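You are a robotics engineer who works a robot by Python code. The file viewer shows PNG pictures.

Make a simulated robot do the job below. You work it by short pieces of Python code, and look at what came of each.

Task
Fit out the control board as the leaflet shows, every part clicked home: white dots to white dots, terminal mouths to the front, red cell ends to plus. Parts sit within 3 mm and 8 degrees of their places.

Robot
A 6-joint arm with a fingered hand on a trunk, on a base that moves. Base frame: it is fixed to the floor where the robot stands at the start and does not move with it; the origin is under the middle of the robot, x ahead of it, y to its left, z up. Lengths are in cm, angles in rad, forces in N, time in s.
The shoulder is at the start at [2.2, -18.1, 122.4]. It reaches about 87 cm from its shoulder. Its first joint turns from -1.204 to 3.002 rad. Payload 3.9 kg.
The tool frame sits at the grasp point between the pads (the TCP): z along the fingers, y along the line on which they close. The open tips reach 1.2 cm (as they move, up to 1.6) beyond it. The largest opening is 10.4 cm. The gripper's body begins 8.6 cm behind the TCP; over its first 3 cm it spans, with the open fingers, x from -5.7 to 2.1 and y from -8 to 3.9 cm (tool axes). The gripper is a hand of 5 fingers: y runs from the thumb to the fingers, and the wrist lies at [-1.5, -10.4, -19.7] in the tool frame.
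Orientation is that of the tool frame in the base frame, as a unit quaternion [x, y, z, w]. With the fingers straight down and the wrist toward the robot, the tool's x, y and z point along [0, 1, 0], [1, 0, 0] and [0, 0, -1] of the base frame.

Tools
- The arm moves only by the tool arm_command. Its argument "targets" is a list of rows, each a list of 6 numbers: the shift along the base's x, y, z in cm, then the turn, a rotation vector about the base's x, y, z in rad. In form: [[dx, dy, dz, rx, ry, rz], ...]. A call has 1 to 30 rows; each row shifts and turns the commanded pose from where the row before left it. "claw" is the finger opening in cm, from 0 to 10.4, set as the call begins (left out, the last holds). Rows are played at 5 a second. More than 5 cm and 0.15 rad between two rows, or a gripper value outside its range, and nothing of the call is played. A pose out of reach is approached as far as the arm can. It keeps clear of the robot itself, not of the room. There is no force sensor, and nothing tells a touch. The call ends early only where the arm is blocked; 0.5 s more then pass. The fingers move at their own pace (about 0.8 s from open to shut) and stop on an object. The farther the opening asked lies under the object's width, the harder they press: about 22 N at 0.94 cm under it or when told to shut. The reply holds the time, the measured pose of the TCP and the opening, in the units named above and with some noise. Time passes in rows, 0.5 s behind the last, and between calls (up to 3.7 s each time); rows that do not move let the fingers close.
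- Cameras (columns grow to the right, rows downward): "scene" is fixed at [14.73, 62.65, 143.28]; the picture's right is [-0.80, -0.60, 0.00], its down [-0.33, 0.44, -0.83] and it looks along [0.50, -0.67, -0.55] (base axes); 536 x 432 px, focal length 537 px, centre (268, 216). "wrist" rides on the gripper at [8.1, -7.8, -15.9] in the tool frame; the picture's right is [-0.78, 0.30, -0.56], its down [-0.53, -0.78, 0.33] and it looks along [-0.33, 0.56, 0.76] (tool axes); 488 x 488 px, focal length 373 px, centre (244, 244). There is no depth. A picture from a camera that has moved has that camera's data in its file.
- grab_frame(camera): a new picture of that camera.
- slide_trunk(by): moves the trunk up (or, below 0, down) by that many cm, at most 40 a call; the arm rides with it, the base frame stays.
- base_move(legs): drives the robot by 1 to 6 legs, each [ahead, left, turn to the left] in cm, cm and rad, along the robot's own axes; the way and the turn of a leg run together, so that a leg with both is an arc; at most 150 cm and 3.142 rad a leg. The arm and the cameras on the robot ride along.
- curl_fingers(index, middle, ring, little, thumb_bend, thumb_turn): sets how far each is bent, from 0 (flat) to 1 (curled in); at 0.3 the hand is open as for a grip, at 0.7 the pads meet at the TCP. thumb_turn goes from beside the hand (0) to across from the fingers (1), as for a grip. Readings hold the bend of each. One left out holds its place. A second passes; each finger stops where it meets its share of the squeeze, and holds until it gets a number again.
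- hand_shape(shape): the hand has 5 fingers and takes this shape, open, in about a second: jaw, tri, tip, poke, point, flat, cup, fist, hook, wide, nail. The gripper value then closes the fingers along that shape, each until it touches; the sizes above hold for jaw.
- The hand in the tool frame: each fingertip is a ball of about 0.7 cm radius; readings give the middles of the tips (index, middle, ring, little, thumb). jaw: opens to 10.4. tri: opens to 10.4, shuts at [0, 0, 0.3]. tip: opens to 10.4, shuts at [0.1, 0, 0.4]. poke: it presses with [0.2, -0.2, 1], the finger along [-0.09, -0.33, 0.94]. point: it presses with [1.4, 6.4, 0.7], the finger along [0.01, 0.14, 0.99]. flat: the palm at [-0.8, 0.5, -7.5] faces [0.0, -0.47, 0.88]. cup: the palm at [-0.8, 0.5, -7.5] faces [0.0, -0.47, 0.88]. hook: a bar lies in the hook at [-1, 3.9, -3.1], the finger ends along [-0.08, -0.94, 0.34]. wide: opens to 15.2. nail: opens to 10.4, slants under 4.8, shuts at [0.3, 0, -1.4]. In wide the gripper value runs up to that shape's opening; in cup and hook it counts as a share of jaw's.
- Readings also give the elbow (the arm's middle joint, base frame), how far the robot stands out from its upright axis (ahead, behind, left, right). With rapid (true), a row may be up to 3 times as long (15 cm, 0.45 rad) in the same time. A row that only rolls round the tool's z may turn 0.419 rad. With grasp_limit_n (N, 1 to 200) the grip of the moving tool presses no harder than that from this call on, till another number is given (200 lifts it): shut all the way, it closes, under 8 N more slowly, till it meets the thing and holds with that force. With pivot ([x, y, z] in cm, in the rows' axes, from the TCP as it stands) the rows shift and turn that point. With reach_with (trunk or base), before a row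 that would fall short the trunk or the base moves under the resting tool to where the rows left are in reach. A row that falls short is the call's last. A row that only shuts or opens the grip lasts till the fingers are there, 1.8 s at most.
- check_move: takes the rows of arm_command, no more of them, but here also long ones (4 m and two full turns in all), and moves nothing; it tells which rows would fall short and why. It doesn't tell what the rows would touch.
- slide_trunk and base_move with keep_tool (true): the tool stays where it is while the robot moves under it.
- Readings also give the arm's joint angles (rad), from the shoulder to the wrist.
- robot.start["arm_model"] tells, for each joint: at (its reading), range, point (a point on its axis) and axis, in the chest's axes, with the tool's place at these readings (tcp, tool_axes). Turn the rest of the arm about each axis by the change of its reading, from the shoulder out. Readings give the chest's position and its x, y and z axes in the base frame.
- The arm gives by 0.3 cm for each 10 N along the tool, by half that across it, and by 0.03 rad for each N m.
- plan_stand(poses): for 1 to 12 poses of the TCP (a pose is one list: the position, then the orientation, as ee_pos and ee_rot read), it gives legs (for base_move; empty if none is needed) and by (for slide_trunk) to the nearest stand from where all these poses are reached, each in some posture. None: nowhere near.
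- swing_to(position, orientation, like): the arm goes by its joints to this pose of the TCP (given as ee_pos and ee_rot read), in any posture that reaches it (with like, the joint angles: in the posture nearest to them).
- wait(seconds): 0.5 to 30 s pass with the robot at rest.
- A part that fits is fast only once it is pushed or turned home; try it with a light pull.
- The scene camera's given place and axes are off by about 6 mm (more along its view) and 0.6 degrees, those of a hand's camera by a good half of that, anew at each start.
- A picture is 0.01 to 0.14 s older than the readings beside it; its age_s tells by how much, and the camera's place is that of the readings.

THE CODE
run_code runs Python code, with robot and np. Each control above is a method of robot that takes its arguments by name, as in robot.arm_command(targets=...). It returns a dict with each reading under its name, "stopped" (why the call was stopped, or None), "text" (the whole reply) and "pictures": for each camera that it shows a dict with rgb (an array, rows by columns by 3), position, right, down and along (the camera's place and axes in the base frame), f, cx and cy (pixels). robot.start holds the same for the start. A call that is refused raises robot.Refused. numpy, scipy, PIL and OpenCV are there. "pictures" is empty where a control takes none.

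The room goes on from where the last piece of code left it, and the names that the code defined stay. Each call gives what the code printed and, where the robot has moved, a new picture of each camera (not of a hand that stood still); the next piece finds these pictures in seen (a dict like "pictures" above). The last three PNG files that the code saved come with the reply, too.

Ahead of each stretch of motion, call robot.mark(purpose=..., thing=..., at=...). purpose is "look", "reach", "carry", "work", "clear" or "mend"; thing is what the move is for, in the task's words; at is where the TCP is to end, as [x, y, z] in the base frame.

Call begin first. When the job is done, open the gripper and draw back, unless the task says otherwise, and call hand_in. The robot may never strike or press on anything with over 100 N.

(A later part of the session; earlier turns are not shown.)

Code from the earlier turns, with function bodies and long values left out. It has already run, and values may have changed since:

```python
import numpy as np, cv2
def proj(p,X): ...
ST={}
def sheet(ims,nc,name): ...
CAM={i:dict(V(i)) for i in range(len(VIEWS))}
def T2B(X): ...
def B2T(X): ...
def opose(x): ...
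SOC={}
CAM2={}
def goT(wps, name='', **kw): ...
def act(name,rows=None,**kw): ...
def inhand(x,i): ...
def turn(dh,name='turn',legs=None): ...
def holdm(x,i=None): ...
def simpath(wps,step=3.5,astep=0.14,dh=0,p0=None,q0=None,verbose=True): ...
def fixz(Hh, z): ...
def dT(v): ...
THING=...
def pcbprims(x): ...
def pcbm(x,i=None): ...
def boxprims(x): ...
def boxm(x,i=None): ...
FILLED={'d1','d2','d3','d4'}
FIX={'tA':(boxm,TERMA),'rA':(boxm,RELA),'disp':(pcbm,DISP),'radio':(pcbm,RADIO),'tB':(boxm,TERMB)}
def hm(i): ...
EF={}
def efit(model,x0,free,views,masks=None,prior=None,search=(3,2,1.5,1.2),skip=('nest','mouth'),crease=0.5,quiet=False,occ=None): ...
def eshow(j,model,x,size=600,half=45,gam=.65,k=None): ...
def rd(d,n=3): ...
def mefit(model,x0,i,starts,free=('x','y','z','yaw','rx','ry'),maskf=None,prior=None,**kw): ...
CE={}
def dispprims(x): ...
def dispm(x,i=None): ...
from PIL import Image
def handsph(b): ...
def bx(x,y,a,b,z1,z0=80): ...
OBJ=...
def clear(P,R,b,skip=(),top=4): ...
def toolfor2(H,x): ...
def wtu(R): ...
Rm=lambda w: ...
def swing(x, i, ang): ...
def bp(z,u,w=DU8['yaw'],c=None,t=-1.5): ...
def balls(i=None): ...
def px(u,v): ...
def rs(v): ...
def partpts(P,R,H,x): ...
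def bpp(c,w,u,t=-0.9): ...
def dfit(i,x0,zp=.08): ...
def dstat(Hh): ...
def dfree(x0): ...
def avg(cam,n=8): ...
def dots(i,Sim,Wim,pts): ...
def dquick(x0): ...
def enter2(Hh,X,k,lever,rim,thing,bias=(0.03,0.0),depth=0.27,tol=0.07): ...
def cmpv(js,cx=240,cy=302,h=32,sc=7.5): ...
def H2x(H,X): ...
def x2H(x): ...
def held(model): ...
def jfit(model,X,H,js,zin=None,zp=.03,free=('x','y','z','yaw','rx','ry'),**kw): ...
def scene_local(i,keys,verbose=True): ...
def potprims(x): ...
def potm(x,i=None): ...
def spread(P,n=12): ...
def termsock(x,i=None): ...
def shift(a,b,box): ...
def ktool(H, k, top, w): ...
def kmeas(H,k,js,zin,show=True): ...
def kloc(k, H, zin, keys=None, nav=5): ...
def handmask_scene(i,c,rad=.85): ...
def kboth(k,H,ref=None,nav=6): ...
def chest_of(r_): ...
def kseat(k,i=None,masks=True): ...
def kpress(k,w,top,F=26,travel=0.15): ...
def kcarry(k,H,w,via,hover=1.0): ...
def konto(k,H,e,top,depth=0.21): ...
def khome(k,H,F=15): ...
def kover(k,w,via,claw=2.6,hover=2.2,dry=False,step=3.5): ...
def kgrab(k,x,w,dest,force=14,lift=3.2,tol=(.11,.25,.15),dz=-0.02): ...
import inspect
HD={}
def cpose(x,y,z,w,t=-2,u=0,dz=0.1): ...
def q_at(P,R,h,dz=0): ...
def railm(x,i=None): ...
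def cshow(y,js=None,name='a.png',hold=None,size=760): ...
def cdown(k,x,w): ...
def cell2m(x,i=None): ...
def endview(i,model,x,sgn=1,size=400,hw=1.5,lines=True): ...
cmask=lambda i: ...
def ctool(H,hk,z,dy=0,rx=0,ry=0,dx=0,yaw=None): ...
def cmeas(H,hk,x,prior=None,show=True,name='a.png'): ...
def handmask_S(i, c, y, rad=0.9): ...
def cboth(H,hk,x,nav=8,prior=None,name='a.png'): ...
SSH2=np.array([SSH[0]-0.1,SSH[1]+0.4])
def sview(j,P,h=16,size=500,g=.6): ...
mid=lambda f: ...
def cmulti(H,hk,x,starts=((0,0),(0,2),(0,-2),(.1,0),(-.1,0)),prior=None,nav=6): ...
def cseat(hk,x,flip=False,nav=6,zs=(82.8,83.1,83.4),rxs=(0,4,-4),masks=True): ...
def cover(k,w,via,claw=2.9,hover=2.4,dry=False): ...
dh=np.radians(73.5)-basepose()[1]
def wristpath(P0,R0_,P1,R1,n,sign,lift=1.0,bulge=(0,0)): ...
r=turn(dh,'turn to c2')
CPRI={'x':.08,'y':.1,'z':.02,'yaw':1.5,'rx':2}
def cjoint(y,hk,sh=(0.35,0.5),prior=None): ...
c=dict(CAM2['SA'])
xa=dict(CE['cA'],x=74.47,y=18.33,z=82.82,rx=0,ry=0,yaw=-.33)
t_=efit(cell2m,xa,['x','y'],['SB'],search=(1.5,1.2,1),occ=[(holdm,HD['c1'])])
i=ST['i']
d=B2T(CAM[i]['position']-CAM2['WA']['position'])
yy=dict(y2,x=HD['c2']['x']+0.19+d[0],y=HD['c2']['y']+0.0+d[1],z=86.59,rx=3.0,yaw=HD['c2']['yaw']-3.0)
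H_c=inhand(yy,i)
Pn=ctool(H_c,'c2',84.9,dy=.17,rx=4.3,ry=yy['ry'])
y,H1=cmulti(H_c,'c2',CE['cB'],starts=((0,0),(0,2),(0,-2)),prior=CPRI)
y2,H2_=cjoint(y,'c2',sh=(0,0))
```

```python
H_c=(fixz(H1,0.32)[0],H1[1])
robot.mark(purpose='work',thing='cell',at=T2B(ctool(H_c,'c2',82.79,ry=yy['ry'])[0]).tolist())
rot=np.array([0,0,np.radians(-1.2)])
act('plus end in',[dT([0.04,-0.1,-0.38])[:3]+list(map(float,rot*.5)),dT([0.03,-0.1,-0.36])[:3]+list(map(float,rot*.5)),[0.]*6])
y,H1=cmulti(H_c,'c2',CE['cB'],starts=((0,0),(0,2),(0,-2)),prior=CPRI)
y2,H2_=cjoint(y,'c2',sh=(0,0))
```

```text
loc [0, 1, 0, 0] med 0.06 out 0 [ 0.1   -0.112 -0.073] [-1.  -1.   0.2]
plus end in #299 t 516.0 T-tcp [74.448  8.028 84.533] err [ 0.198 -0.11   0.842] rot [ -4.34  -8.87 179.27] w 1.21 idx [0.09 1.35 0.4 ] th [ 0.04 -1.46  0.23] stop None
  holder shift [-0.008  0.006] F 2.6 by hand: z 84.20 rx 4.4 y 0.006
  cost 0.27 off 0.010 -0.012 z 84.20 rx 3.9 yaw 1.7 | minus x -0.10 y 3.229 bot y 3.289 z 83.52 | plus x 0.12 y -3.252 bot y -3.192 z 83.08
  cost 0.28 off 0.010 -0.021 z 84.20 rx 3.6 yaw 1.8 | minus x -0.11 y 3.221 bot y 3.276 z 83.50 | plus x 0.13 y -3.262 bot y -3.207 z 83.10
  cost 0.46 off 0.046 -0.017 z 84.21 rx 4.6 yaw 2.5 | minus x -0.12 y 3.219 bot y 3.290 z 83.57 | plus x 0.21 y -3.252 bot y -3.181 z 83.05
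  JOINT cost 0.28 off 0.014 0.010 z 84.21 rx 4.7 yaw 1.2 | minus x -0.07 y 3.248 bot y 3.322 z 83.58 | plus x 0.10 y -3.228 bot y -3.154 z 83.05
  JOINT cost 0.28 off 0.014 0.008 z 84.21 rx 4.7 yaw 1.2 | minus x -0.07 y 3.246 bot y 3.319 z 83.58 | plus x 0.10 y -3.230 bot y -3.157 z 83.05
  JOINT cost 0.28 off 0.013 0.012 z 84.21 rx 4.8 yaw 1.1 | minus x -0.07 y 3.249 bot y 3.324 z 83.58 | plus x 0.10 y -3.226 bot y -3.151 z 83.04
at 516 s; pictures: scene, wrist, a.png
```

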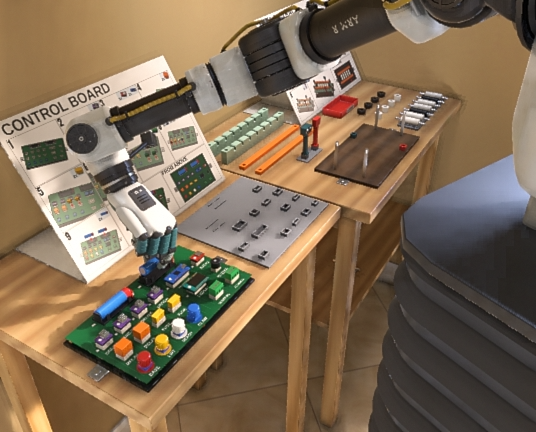

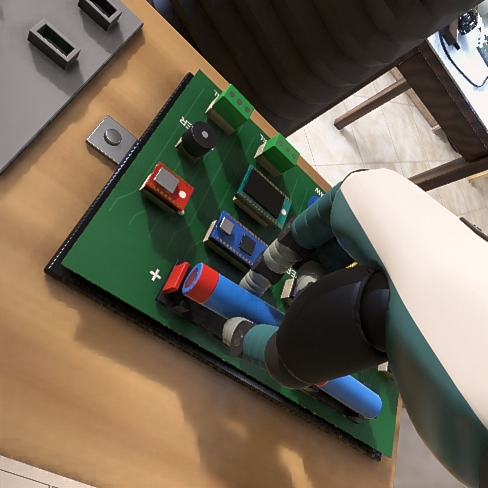

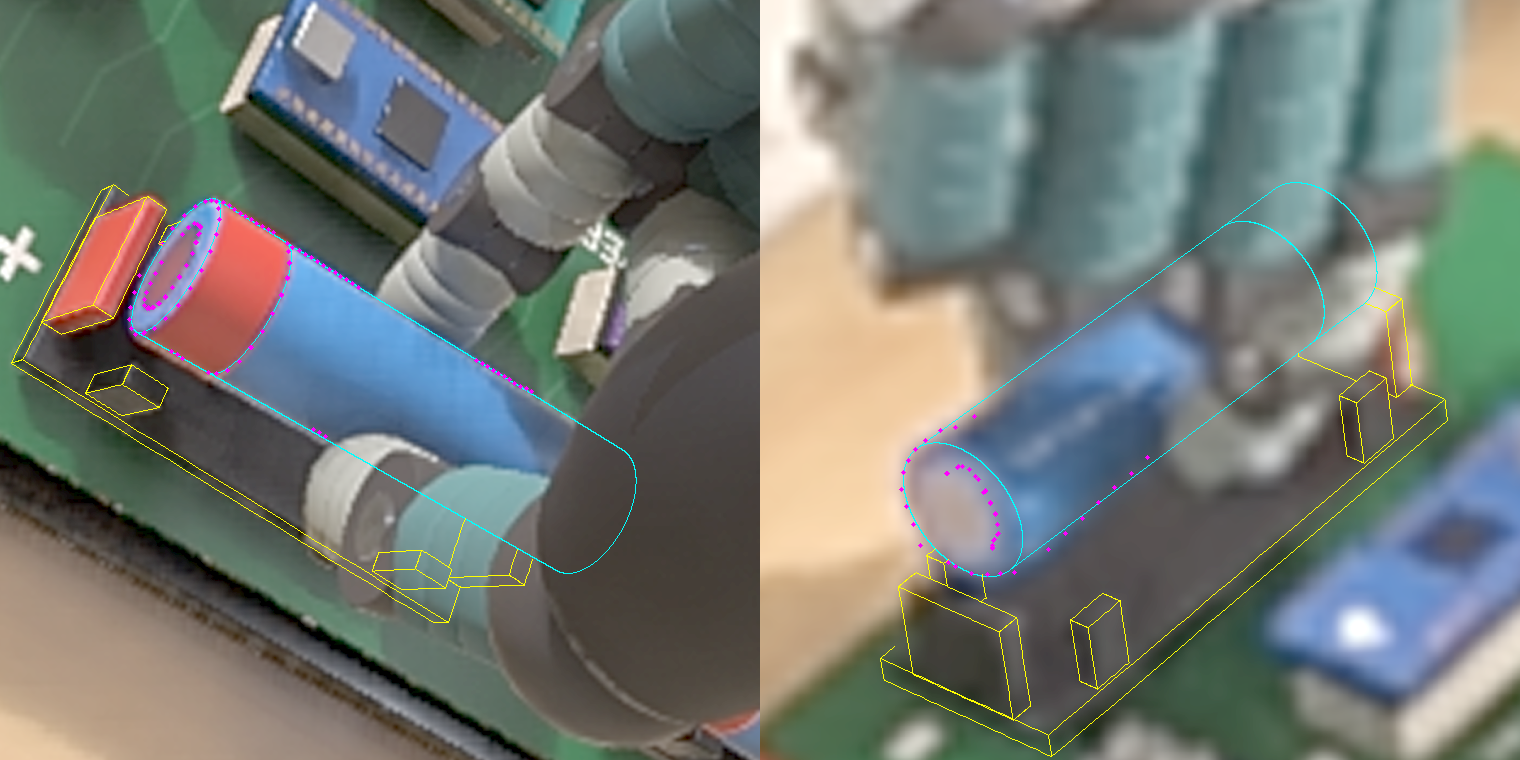

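```python
H_c=(fixz(H1,0.32)[0],H1[1]);ST['ez']=0.82
act('minus end in',[dT([0,-0.05,-0.12]),dT([0,-0.13,-0.05]),dT([0,-0.02,-0.17]),dT([0,0,-0.17]),[0.]*6])
y,H1=cmulti(H_c,'c2',CE['cB'],starts=((0,0),(0,2),(0,-2),(0,-4)),prior=dict(CPRI,rx=3))
y2,H2_=cjoint(y,'c2',sh=(0,0))
```

```text
loc [0, 1, 0, 0] med 0.05 out 0 [ 0.085 -0.104 -0.068] [-0.9 -0.8  0.2]
minus end in #300 t 517.4 T-tcp [74.438  7.876 83.992] err [ 0.189 -0.061  0.811] rot [ -4.34  -8.89 179.17] w 1.23 idx [0.09 1.35 0.4 ] th [ 0.04 -1.46  0.23] stop None
  holder shift [-0.013  0.002] F -0.3 by hand: z 83.66 rx 3.9 y -0.158
  cost 0.28 off 0.018 -0.198 z 83.66 rx 1.4 yaw 2.3 | minus x -0.12 y 3.048 bot y 3.070 z 82.84 | plus x 0.16 y -3.444 bot y -3.422 z 82.68
  cost 0.36 off 0.019 -0.189 z 83.66 rx 1.7 yaw 2.2 | minus x -0.11 y 3.057 bot y 3.084 z 82.86 | plus x 0.15 y -3.435 bot y -3.408 z 82.66
  cost 0.45 off 0.049 -0.168 z 83.67 rx 3.1 yaw 2.5 | minus x -0.10 y 3.074 bot y 3.123 z 82.94 | plus x 0.20 y -3.409 bot y -3.360 z 82.59
  cost 0.46 off 0.048 -0.178 z 83.67 rx 2.7 yaw 2.6 | minus x -0.11 y 3.065 bot y 3.108 z 82.92 | plus x 0.21 y -3.420 bot y -3.377 z 82.61
  JOINT cost 0.31 off 0.023 -0.125 z 83.67 rx 3.8 yaw 1.0 | minus x -0.05 y 3.117 bot y 3.177 z 82.99 | plus x 0.09 y -3.367 bot y -3.307 z 82.56
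  JOINT cost 0.31 off 0.023 -0.127 z 83.67 rx 3.8 yaw 1.0 | minus x -0.05 y 3.115 bot y 3.174 z 82.99 | plus x 0.10 y -3.369 bot y -3.311 z 82.56
  JOINT cost 0.32 off 0.024 -0.130 z 83.67 rx 3.7 yaw 1.0 | minus x -0.05 y 3.113 bot y 3.170 z 82.98 | plus x 0.10 y -3.372 bot y -3.315 z 82.57
at 517 s; pictures: scene, wrist, a.png
```

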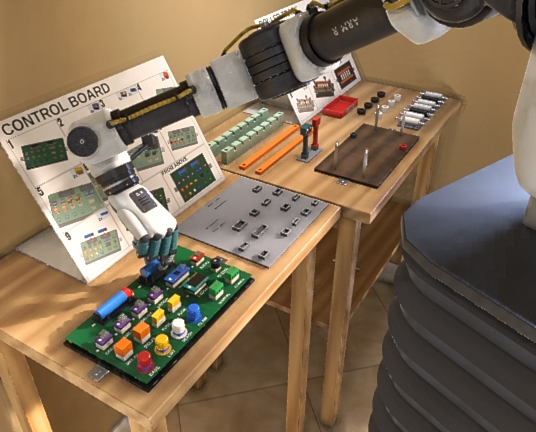

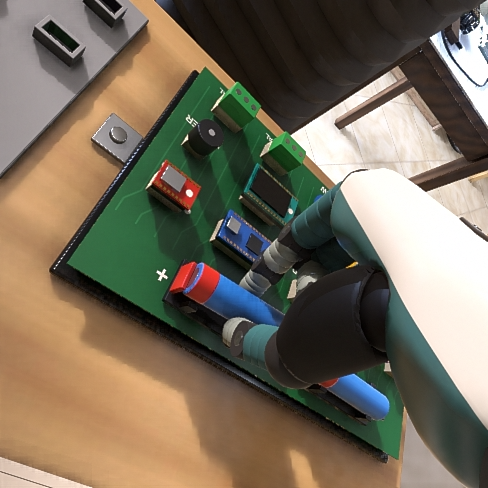

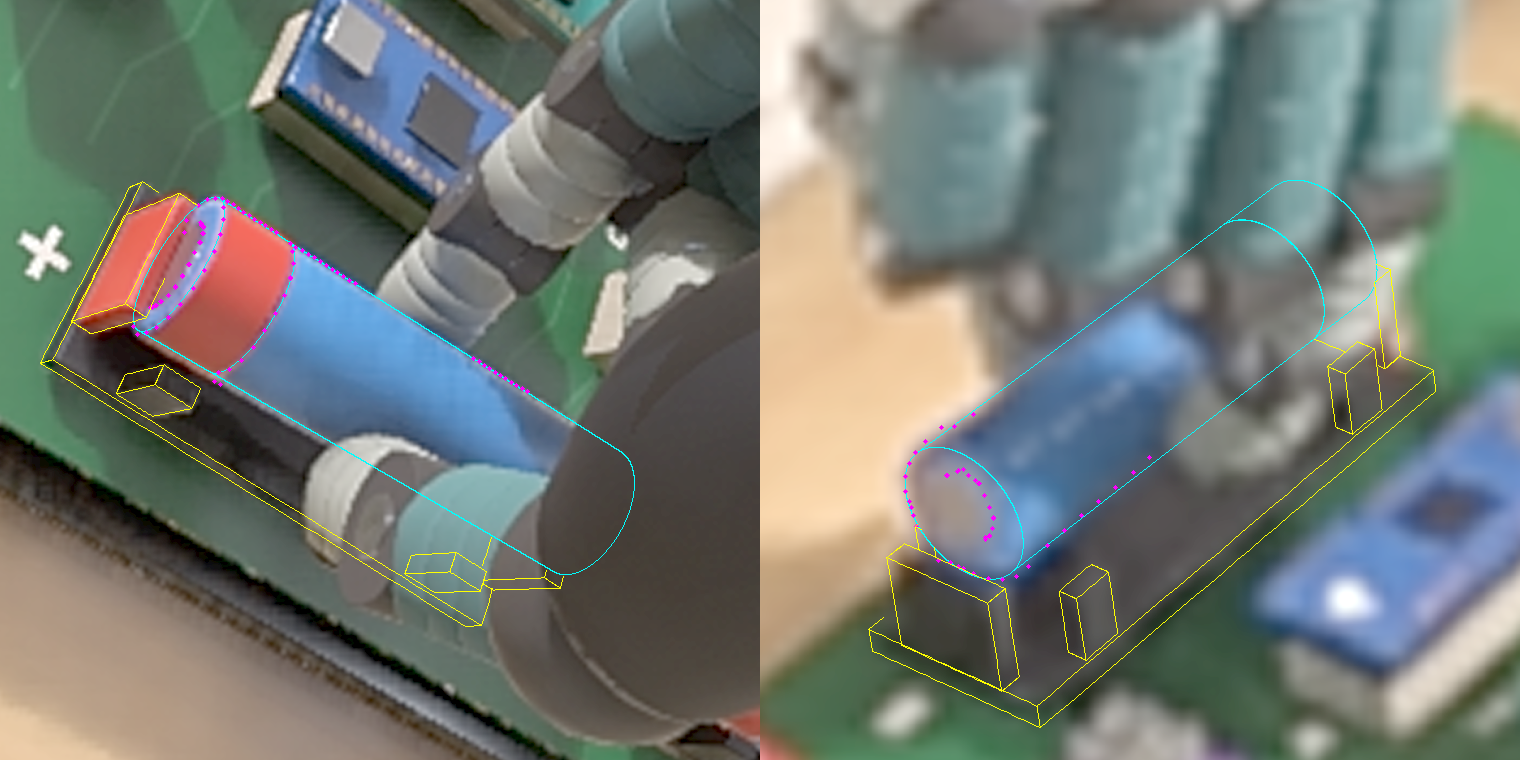

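```python
H_c=(fixz(H2_,0.32)[0],H2_[1])
rot=T2B([np.radians(-3.3),0,0])
act('level cB',[dT([0,0,-0.1])[:3]+list(map(float,rot*.4)),dT([0,0,-0.1])[:3]+list(map(float,rot*.4)),dT([0,0,-0.12])[:3]+list(map(float,rot*.2)),[0.]*6])
y,H1=cmulti(H_c,'c2',CE['cB'],starts=((0,0),(0,2),(0,-2),(0,4)),prior=dict(CPRI,rx=3))
y2,H2_=cjoint(y,'c2',sh=(0,0));print(H2_[0],ST['r']['fingertips'])
```

```text
loc [0, 1, 0, 0] med 0.06 out 0 [ 0.16  -0.064 -0.084] [-0.6 -1.4 -0. ]
level cB #301 t 518.2 T-tcp [74.476  7.936 83.792] err [ 0.227 -0.002  0.931] rot [ -4.32  -3.61 179.55] w 1.21 idx [0.01 1.3  0.39] th [ 0.04 -1.46  0.23] stop None
  holder shift [-0.017 -0.004] F 3.7 by hand: z 83.47 rx 0.4 y -0.073
  cost 0.38 off 0.094 -0.106 z 83.47 rx -1.6 yaw 1.9 | minus x -0.00 y 3.142 bot y 3.117 z 82.48 | plus x 0.19 y -3.353 bot y -3.378 z 82.66
  cost 0.44 off 0.041 -0.034 z 83.48 rx 1.3 yaw 2.1 | minus x -0.08 y 3.213 bot y 3.233 z 82.65 | plus x 0.16 y -3.281 bot y -3.261 z 82.50
  cost 0.45 off 0.041 -0.064 z 83.48 rx 0.3 yaw 2.5 | minus x -0.10 y 3.183 bot y 3.188 z 82.59 | plus x 0.18 y -3.311 bot y -3.306 z 82.56
  cost 0.53 off 0.013 -0.095 z 83.48 rx -1.3 yaw 2.5 | minus x -0.12 y 3.151 bot y 3.131 z 82.50 | plus x 0.15 y -3.342 bot y -3.362 z 82.65
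  JOINT cost 0.34 off 0.102 -0.078 z 83.48 rx -0.5 yaw 1.2 | minus x 0.03 y 3.171 bot y 3.163 z 82.55 | plus x 0.17 y -3.327 bot y -3.335 z 82.61
  JOINT cost 0.35 off 0.102 -0.080 z 83.48 rx -0.6 yaw 1.3 | minus x 0.03 y 3.170 bot y 3.161 z 82.55 | plus x 0.17 y -3.328 bot y -3.337 z 82.61
  JOINT cost 0.36 off 0.103 -0.083 z 83.48 rx -0.7 yaw 1.3 | minus x 0.03 y 3.166 bot y 3.155 z 82.54 | plus x 0.18 y -3.332 bot y -3.343 z 82.62
[0.116 0.    0.308] [[0.01, 1.3, 0.39], [-0.78, -0.2, -5.87], [-2.47, -0.46, -6.63], [-3.63, -0.61, -7.02], [0.04, -1.46, 0.23]]
at 518 s; pictures: scene, wrist, a.png
```

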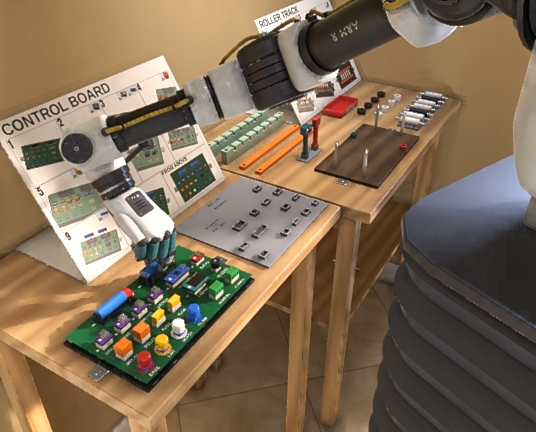

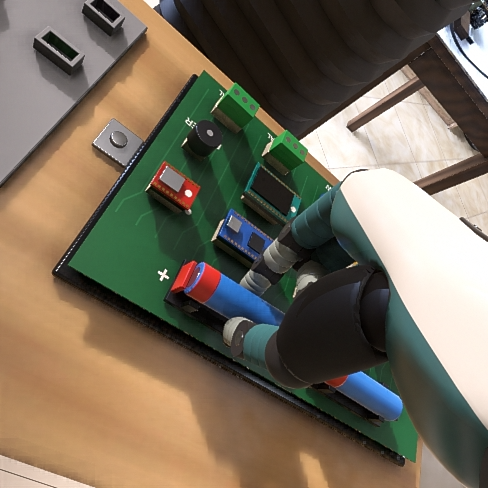

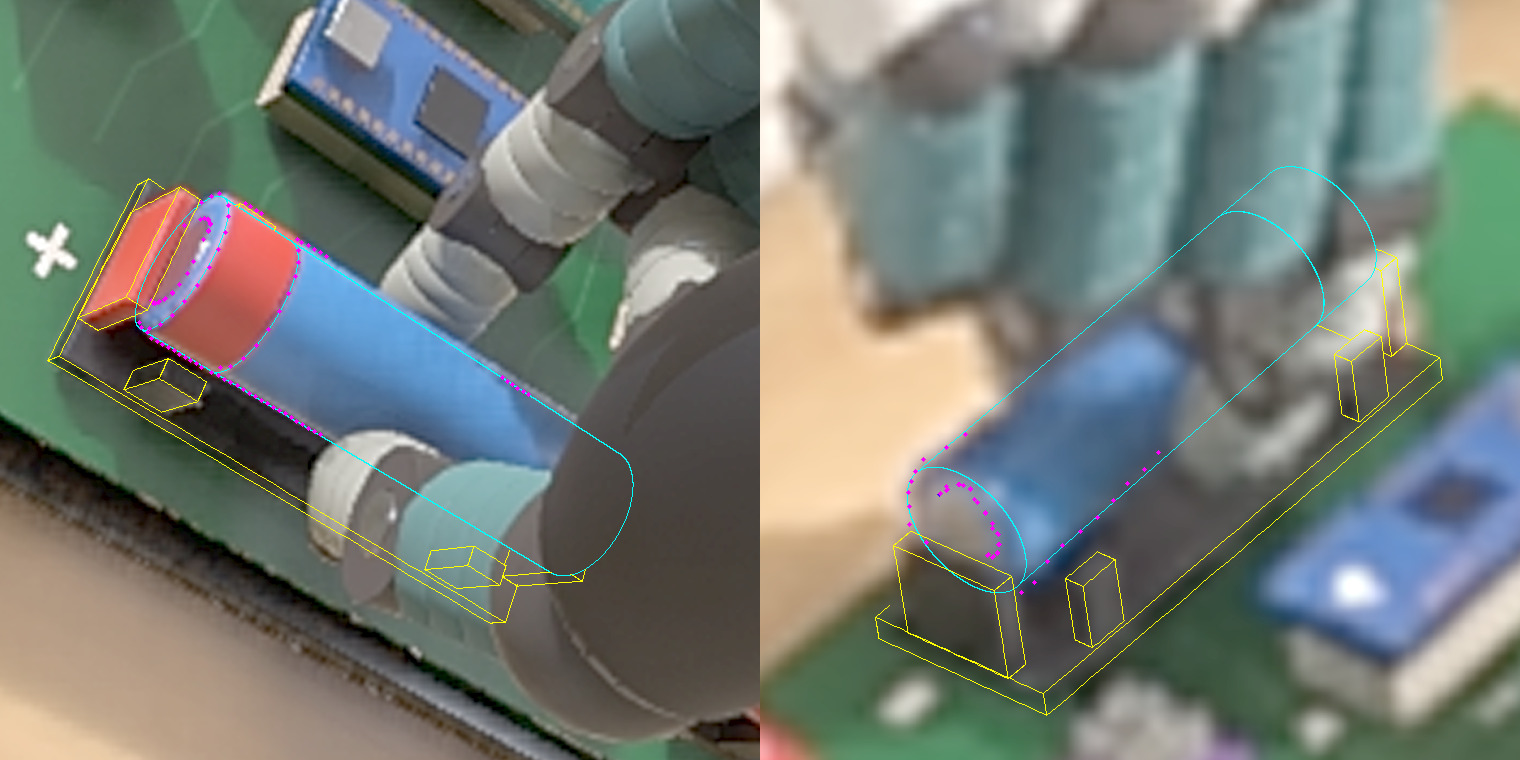

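```python
act('push cB',[dT([-0.03,0,-.15]),dT([-0.03,0,-.2]),dT([0,0,-.2]),dT([0,0,-.2]),dT([0,0,-.2]),dT([0,0,-.17]),[0.]*6],claw=0.0,grasp_limit_n=20)
y=cseat('c2',CE['cB'])
Pp2=[74.4,4.8,83.3];Pm2=[74.4,11.0,83.3]
sheet([sview(j,Pm2) for j in('SA300','SA301','SA')],3,'b.png')
```

```text
loc [0, 1, 0, 0] med 0.06 out 0 [ 0.093 -0.135 -0.072] [-1.1 -0.9  0.3]
push cB #302 t 519.7 T-tcp [74.472  7.957 83.107] err [0.282 0.019 1.366] rot [ -4.43  -3.35 179.65] w 1.22 idx [0.08 1.26 0.42] th [ 0.01 -1.28  0.31] stop None
  holder shift [-0.005  0.006] F 18.2
  cost 0.52 n 66 off 0.005 -0.006 z 82.75 rx -1.8 yaw 0.1
  cost 0.53 n 75 off 0.006 0.017 z 82.87 rx 0.6 yaw 0.2
  cost 0.53 n 72 off 0.005 -0.001 z 82.76 rx -1.7 yaw 0.0
  cost 0.54 n 75 off 0.006 0.017 z 82.87 rx 0.6 yaw 0.2
at 520 s; pictures: scene, wrist, a.png, b.png
```

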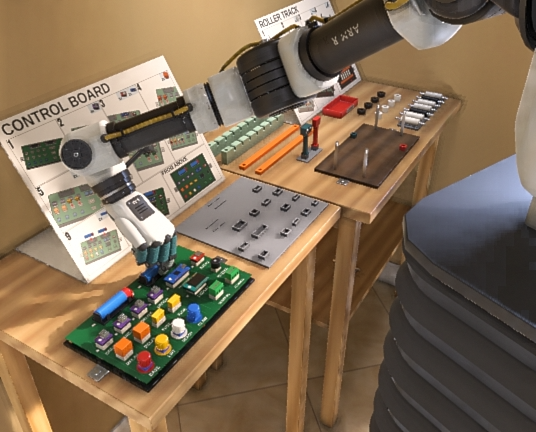

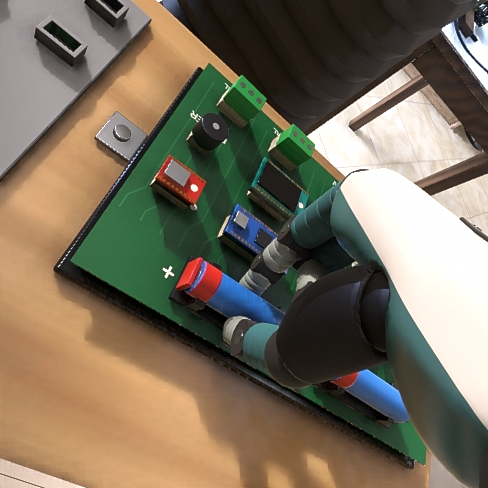

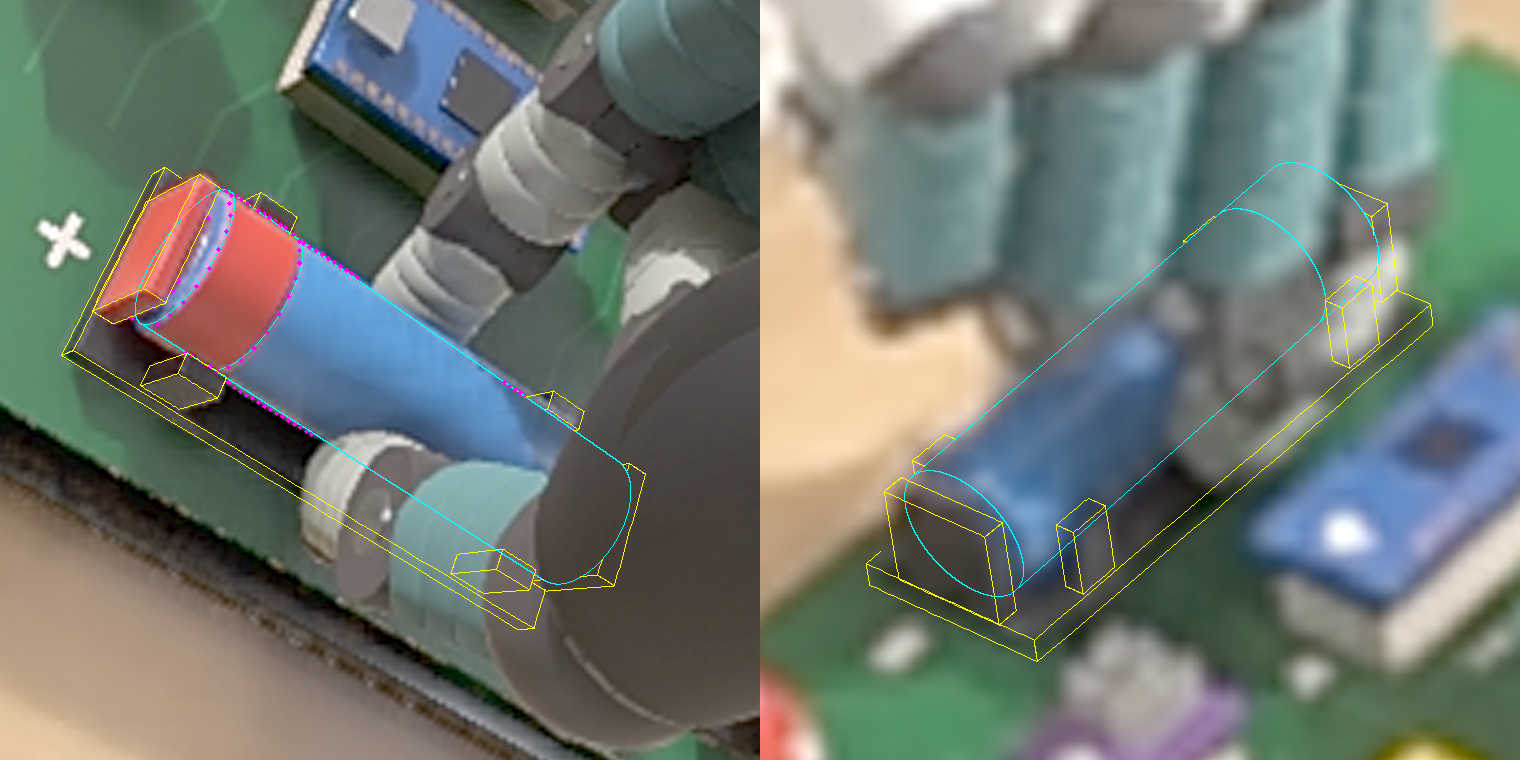

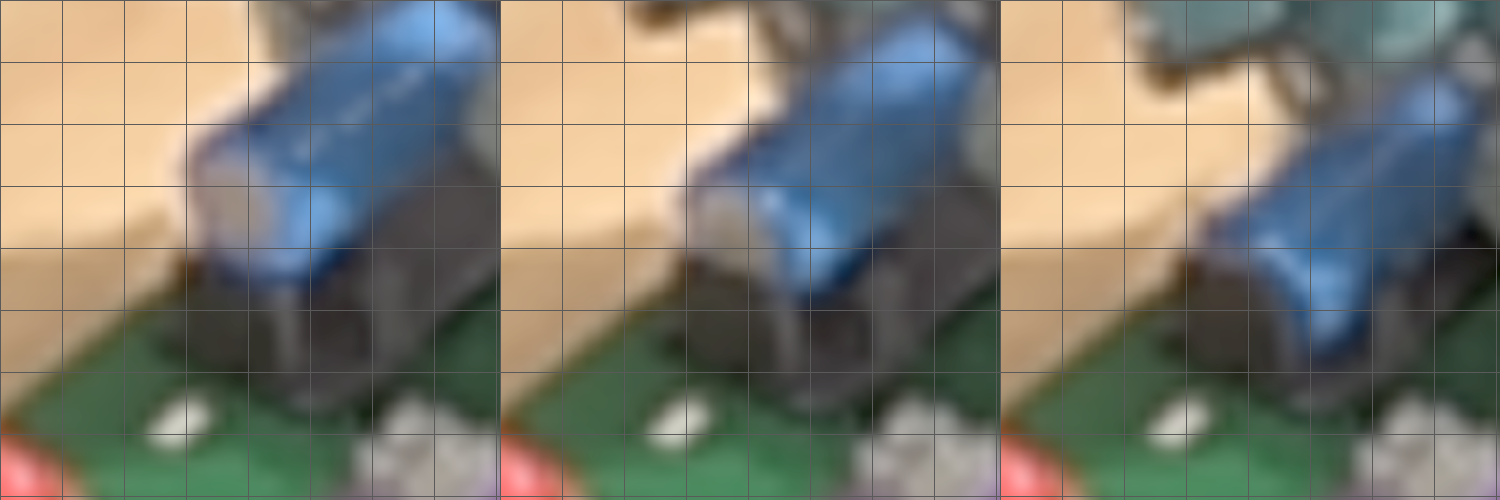

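```python
robot.mark(purpose='clear',thing='cell',at=(ST['p']+[0,0,4.0]).tolist())
up=[(B2T(ST['p'])+[0,0,z_],ST['R']) for z_ in(1.5,4.2)];Q_=simpath(up)
robot.arm_command(targets=[[0,0,.42,0,0,0]]);ST['cp']=ST['cp']+[0,0,.42]
r=act('off cB',[[0,0,.05,0,0,0],[0,0,.5,0,0,0],[0,0,1.2,0,0,0],[0,0,1.4,0,0,0],[0,0,.9,0,0,0]],claw=2.0)
FILLED.add('c2');OBJ['cB']=('cap',np.array([74.4,10.3,82.8]),np.array([74.4,5.5,82.8]),OBJ['cB'][3])
i=ST['i'];Wav=avg('wrist',6);CAM2['WA']=dict(CAM[i],rgb=np.clip(Wav+.5,0,255).astype(np.uint8));ims=[]
for k,hk in(('cB','c2'),('cA','c1')):
    t_=dict(CE[k],x=HD[hk]['x'],y=HD[hk]['y'],z=82.82,rx=0,ry=0,yaw=-.33,r=.9)
    m=cmask(i)|hm(i) if k=='cA' else cmask(i)
    hh=efit(holdm,HD[hk],['x','y'],['WA'],masks={'WA':m},search=(1.5,1.2,1),occ=[(cell2m,t_)])
    t_=efit(cell2m,dict(t_,x=hh['x'],y=hh['y']),['x','y','z','r','rx'],['WA'],masks={'WA':m},prior={'x':.012,'y':.03,'z':.5,'r':.05,'rx':5},search=(2,1.5,1.2,1),occ=[(holdm,hh)])
    cshow(t_,['WA'],hold=hh,name='a.png');ims.append(np.array(Image.open('a.png'))[:,:760])
sheet(ims,2,'a.png')
```

```text
rows 3 sig 0.16 lim 0.29 body 0.97 maxstep 0.10 end [-0.128  1.107  1.2    1.635 -1.68  -2.358]
  loc [0, 1, 0, 0] med 0.04 out 0 [ 0.079 -0.068 -0.042] [-0.7 -0.8  0.1]
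off cB #303 t 522.4 T-tcp [74.442  7.753 87.043] err [ 0.253 -0.184  0.832] rot [ -4.47  -3.35 179.54] w 2.02 idx [0.02 1.67 0.34] th [-0.04 -1.79  0.3 ] stop None
  E: x=74.390(0.00) y=7.950(0.01) cost 0.30 n 196
  E: x=74.392(0.01) y=7.964(0.02) z=82.790(0.03) r=0.929(0.00) rx=1.917(0.36) cost 0.17 n 134
  E: x=74.434(0.01) y=18.189(0.05) cost 0.21 n 52
  E: x=74.443(0.01) y=18.207(0.03) z=82.823(0.10) r=0.954(0.02) rx=-0.960(2.54) cost 0.26 n 26
at 522 s; pictures: scene, wrist, a.png
```

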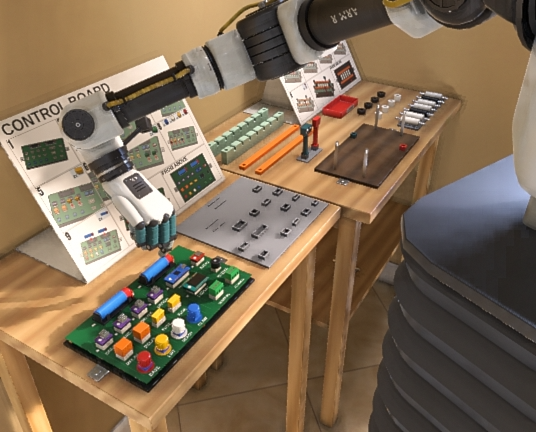

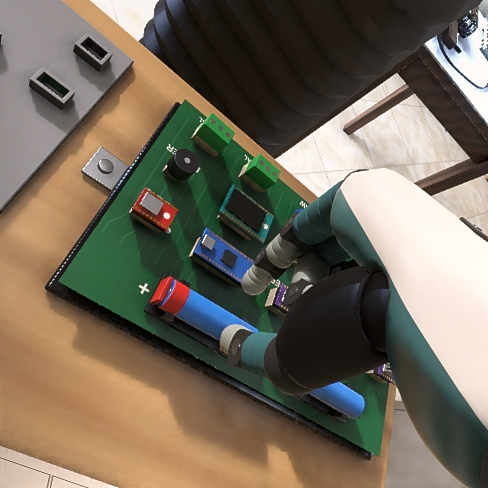

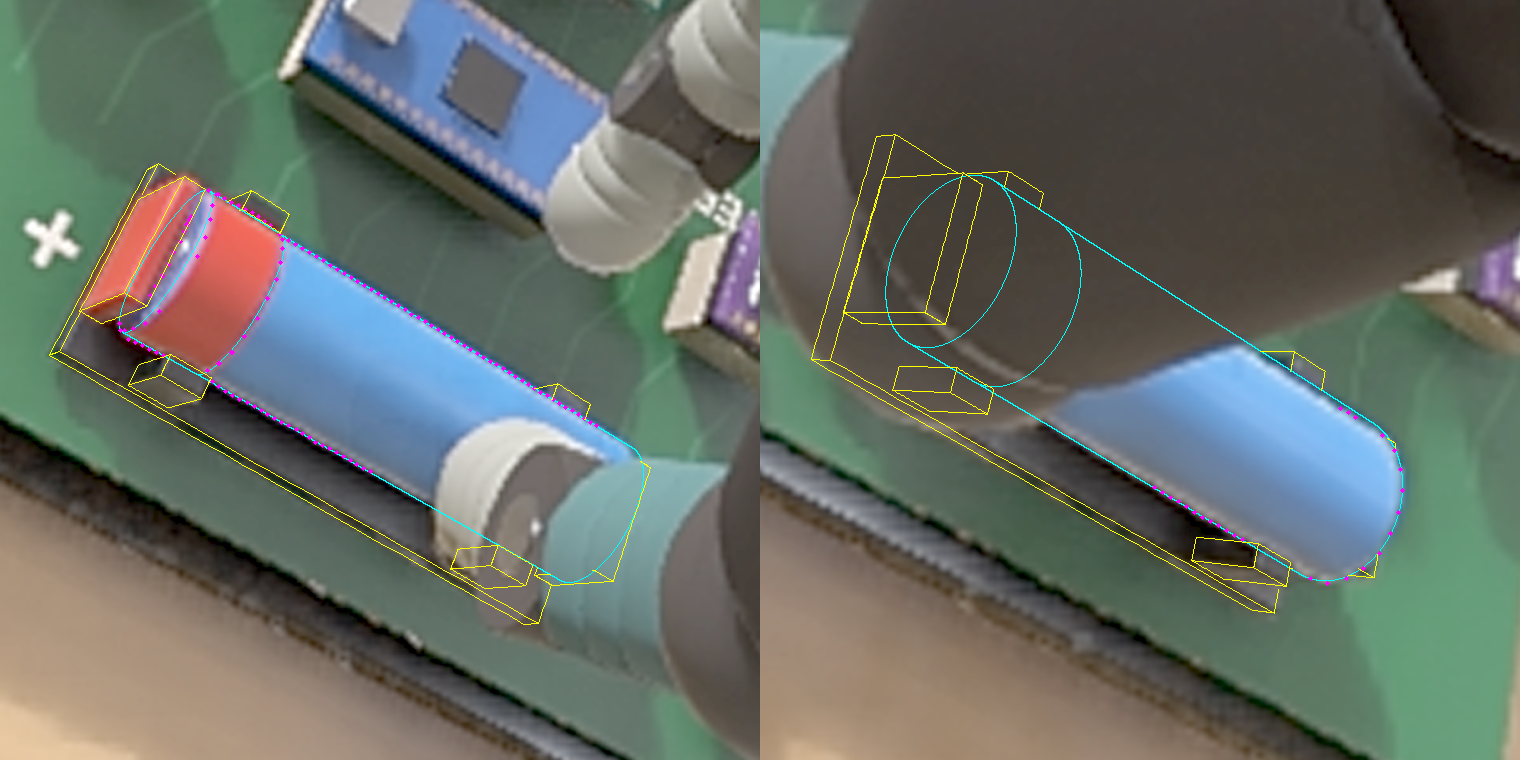

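```python
print(sorted(FILLED))
print({k:rd({q:v[q] for q in('x','y','z') if q in v}) if isinstance(v,dict) else v for k,v in SOC.items()})
print(type(FIX),[ (k,type(v)) for k,v in FIX.items()] if isinstance(FIX,dict) else len(FIX))
print(type(THING),list(THING.items())[:20] if isinstance(THING,dict) else THING)
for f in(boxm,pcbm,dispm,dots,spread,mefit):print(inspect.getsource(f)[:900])
```

```text
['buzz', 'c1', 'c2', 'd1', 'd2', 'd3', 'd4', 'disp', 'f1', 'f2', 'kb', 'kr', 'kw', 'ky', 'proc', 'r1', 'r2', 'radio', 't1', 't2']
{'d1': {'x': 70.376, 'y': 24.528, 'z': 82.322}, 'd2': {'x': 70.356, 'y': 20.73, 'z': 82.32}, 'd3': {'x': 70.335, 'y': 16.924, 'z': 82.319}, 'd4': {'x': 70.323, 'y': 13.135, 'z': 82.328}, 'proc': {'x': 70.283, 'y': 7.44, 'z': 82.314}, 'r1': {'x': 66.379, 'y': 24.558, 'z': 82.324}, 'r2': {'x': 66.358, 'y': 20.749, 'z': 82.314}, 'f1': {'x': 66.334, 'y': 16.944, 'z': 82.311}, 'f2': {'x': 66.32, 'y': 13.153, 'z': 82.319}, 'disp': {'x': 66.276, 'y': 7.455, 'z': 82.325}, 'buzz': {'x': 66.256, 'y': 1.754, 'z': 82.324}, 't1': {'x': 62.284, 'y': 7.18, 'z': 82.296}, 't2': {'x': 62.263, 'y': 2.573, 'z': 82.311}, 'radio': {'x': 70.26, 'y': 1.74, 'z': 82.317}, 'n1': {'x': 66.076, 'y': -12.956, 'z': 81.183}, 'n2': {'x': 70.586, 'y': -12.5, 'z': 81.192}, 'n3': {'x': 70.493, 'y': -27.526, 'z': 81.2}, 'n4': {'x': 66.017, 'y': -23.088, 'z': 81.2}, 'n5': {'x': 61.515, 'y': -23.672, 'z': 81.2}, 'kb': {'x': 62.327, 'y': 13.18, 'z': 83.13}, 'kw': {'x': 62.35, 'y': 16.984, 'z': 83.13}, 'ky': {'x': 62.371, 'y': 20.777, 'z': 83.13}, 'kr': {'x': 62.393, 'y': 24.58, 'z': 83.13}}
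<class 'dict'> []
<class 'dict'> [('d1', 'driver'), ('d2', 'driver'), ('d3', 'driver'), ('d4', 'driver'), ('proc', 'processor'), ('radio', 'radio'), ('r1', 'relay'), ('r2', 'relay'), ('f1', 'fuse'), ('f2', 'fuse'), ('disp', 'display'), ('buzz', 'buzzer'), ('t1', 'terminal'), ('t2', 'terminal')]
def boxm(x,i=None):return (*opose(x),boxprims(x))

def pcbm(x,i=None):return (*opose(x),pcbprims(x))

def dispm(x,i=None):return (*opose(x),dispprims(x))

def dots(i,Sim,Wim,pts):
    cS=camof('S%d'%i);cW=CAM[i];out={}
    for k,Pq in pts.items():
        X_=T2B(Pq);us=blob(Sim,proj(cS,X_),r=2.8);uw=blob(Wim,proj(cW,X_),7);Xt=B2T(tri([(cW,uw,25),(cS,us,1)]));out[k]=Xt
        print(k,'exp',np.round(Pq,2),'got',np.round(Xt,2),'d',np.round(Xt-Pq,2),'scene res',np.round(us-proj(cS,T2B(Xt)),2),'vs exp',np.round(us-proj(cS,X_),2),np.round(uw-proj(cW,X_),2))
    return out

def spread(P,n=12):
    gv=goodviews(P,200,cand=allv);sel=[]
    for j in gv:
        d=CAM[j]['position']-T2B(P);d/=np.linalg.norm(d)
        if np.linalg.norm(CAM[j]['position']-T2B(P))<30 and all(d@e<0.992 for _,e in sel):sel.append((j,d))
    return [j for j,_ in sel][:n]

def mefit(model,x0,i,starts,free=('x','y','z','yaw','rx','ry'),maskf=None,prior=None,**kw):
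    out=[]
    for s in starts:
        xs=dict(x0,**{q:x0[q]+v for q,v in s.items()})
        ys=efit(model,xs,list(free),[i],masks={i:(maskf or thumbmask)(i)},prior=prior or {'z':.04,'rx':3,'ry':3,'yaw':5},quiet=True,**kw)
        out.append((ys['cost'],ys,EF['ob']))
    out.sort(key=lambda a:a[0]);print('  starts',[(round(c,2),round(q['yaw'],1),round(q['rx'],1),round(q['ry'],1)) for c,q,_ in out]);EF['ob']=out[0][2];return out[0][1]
at 522 s; pictures: none, as the robot has not moved
```

```python
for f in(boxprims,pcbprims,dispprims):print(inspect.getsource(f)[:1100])
for nm in('DRV','PROC','RADIO','DISP','TERMA','TERMB','RELA','RELB','FUSA','FUSB','FUS','BUZ','BZ','BZS','REL','TB','TX','DOTS','DW6','RA','FA'):
    v=globals()[nm]
    try:
        if isinstance(v,dict) and v and isinstance(list(v.values())[0],dict):print(nm,{k:rd(q) for k,q in v.items()})
        elif isinstance(v,dict):print(nm,rd(v))
        else:print(nm,str(v)[:150])
    except Exception as e:print(nm,str(v)[:300])
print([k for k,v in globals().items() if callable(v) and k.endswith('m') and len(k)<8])
```

```text
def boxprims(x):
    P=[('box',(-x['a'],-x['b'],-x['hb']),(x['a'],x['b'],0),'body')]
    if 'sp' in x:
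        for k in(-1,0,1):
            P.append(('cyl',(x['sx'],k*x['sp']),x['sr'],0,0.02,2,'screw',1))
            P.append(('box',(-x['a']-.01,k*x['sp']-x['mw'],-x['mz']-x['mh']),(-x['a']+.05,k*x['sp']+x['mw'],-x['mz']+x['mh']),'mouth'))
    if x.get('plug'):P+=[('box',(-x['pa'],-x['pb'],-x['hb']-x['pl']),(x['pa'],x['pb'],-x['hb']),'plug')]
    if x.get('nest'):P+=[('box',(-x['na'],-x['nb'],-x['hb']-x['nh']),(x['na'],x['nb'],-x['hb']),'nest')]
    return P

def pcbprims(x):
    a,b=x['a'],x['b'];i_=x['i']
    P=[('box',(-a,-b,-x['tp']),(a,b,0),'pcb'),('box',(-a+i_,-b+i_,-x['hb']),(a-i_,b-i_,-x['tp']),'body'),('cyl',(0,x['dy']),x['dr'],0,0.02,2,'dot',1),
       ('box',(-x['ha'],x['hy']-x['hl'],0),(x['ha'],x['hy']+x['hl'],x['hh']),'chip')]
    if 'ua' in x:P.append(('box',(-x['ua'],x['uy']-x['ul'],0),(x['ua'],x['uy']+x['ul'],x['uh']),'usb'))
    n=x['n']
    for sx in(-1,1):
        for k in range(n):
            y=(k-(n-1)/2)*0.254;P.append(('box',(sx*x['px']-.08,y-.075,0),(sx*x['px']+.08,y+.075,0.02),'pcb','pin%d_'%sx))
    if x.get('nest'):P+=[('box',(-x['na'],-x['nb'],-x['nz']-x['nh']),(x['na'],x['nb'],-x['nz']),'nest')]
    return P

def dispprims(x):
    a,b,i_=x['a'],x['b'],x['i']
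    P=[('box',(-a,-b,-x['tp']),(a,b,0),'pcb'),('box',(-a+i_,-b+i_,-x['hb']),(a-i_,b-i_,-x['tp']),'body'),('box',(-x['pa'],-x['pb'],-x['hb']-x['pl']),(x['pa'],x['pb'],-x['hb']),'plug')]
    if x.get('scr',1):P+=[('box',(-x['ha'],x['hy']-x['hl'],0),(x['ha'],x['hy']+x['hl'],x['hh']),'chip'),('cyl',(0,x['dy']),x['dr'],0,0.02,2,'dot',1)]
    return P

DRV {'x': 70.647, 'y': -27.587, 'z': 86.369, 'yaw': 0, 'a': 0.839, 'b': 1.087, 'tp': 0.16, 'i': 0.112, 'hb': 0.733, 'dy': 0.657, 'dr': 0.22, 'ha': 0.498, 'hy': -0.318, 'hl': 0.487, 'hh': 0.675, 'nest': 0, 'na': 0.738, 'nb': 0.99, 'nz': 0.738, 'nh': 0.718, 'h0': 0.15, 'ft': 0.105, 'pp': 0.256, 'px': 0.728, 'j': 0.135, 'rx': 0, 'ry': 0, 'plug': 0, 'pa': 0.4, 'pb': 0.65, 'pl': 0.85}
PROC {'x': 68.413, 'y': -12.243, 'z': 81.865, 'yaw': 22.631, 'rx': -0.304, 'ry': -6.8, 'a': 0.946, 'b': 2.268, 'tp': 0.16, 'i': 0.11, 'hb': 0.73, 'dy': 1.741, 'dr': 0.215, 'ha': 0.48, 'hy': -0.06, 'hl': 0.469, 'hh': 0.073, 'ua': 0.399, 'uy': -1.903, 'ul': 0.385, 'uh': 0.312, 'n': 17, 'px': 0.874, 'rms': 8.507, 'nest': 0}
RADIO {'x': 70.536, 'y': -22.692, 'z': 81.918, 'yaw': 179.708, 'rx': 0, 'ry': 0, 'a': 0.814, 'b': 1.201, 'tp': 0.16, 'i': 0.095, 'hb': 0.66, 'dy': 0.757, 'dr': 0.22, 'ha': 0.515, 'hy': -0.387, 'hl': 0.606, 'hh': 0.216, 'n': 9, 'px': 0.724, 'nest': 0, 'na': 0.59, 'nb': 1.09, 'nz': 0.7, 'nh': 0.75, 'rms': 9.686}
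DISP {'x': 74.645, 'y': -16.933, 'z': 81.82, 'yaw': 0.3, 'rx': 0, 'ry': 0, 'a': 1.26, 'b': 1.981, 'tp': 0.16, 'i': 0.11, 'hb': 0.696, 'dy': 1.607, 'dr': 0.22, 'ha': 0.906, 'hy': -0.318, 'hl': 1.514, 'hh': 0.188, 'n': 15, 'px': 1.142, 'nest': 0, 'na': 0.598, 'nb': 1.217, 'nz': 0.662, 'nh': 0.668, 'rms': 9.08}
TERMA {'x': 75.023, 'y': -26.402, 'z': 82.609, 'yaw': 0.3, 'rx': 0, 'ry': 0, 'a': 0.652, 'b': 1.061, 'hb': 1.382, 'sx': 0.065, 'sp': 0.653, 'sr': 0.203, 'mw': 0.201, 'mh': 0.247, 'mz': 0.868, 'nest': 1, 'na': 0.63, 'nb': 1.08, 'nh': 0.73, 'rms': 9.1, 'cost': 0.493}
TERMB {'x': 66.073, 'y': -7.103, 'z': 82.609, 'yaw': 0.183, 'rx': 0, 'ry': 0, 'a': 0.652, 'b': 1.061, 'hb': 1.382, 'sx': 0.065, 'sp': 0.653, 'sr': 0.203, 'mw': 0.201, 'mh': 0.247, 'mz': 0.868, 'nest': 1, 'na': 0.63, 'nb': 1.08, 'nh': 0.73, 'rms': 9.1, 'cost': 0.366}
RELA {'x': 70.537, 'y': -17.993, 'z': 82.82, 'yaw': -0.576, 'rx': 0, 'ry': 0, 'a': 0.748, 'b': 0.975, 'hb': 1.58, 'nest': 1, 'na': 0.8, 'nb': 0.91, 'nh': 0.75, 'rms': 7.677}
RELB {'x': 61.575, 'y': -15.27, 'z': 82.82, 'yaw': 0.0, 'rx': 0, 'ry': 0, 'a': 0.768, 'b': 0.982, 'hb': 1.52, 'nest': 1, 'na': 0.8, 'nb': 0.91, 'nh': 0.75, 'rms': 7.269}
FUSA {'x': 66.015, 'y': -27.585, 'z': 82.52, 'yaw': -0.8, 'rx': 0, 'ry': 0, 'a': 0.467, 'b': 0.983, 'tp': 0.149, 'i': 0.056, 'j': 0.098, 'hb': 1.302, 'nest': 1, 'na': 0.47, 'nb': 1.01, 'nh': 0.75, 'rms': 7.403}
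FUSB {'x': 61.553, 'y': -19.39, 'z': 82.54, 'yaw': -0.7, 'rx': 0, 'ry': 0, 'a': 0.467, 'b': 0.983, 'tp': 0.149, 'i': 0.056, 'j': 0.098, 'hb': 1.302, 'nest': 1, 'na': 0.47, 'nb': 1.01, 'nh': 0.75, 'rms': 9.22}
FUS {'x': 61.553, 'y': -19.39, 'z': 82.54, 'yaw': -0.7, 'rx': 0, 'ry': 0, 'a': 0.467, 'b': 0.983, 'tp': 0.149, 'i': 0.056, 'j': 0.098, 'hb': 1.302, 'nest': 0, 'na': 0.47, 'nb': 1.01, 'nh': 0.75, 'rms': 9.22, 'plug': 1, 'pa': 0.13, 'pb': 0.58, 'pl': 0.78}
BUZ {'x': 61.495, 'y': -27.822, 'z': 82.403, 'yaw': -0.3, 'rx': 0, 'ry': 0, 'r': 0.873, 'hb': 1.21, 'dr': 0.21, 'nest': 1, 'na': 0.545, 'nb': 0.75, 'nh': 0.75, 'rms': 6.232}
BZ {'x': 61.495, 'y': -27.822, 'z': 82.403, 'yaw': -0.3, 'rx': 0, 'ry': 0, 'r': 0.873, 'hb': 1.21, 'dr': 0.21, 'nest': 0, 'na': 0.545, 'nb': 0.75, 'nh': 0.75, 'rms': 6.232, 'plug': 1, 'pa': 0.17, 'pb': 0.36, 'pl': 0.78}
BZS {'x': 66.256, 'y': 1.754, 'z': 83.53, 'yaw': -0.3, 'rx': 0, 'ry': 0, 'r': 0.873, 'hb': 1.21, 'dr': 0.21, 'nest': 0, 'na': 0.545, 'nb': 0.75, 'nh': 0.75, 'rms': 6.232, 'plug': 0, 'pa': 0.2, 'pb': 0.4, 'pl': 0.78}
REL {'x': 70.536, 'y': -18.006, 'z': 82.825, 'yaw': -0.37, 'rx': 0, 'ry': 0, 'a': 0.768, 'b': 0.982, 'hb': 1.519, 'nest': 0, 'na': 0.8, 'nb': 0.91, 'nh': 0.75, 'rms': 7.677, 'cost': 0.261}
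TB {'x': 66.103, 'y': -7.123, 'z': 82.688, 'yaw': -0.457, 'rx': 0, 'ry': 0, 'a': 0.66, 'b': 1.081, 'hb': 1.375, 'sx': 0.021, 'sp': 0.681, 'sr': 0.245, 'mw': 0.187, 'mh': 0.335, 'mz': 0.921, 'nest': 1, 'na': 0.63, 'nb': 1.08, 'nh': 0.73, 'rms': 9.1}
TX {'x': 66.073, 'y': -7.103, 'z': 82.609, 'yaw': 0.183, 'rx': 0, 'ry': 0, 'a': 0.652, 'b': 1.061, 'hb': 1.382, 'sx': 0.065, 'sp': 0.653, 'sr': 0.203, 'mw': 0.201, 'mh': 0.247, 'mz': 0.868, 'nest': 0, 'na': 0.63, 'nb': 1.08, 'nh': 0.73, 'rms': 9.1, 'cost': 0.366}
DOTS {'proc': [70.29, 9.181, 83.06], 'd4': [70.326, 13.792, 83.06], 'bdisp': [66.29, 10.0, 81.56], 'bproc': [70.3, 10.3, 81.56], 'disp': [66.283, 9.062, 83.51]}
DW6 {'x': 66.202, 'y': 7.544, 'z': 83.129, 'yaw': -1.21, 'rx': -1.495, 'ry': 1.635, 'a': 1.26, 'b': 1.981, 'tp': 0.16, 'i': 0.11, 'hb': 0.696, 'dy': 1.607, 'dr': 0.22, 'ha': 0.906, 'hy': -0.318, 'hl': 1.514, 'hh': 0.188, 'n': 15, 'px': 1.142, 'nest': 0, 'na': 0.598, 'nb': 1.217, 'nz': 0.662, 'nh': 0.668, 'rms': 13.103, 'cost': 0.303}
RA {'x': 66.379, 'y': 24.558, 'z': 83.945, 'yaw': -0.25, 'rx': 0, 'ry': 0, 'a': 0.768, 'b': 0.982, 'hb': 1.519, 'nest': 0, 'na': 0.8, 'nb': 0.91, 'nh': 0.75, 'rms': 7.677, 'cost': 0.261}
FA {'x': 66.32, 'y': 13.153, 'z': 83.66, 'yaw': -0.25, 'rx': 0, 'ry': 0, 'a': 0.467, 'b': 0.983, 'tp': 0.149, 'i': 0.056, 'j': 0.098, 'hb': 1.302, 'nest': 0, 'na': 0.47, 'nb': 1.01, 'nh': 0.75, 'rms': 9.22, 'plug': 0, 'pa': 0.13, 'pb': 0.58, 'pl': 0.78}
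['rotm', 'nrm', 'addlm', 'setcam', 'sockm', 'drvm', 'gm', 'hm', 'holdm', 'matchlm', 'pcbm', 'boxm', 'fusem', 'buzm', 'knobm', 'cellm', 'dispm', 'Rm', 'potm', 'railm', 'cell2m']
at 522 s; pictures: none, as the robot has not moved
```

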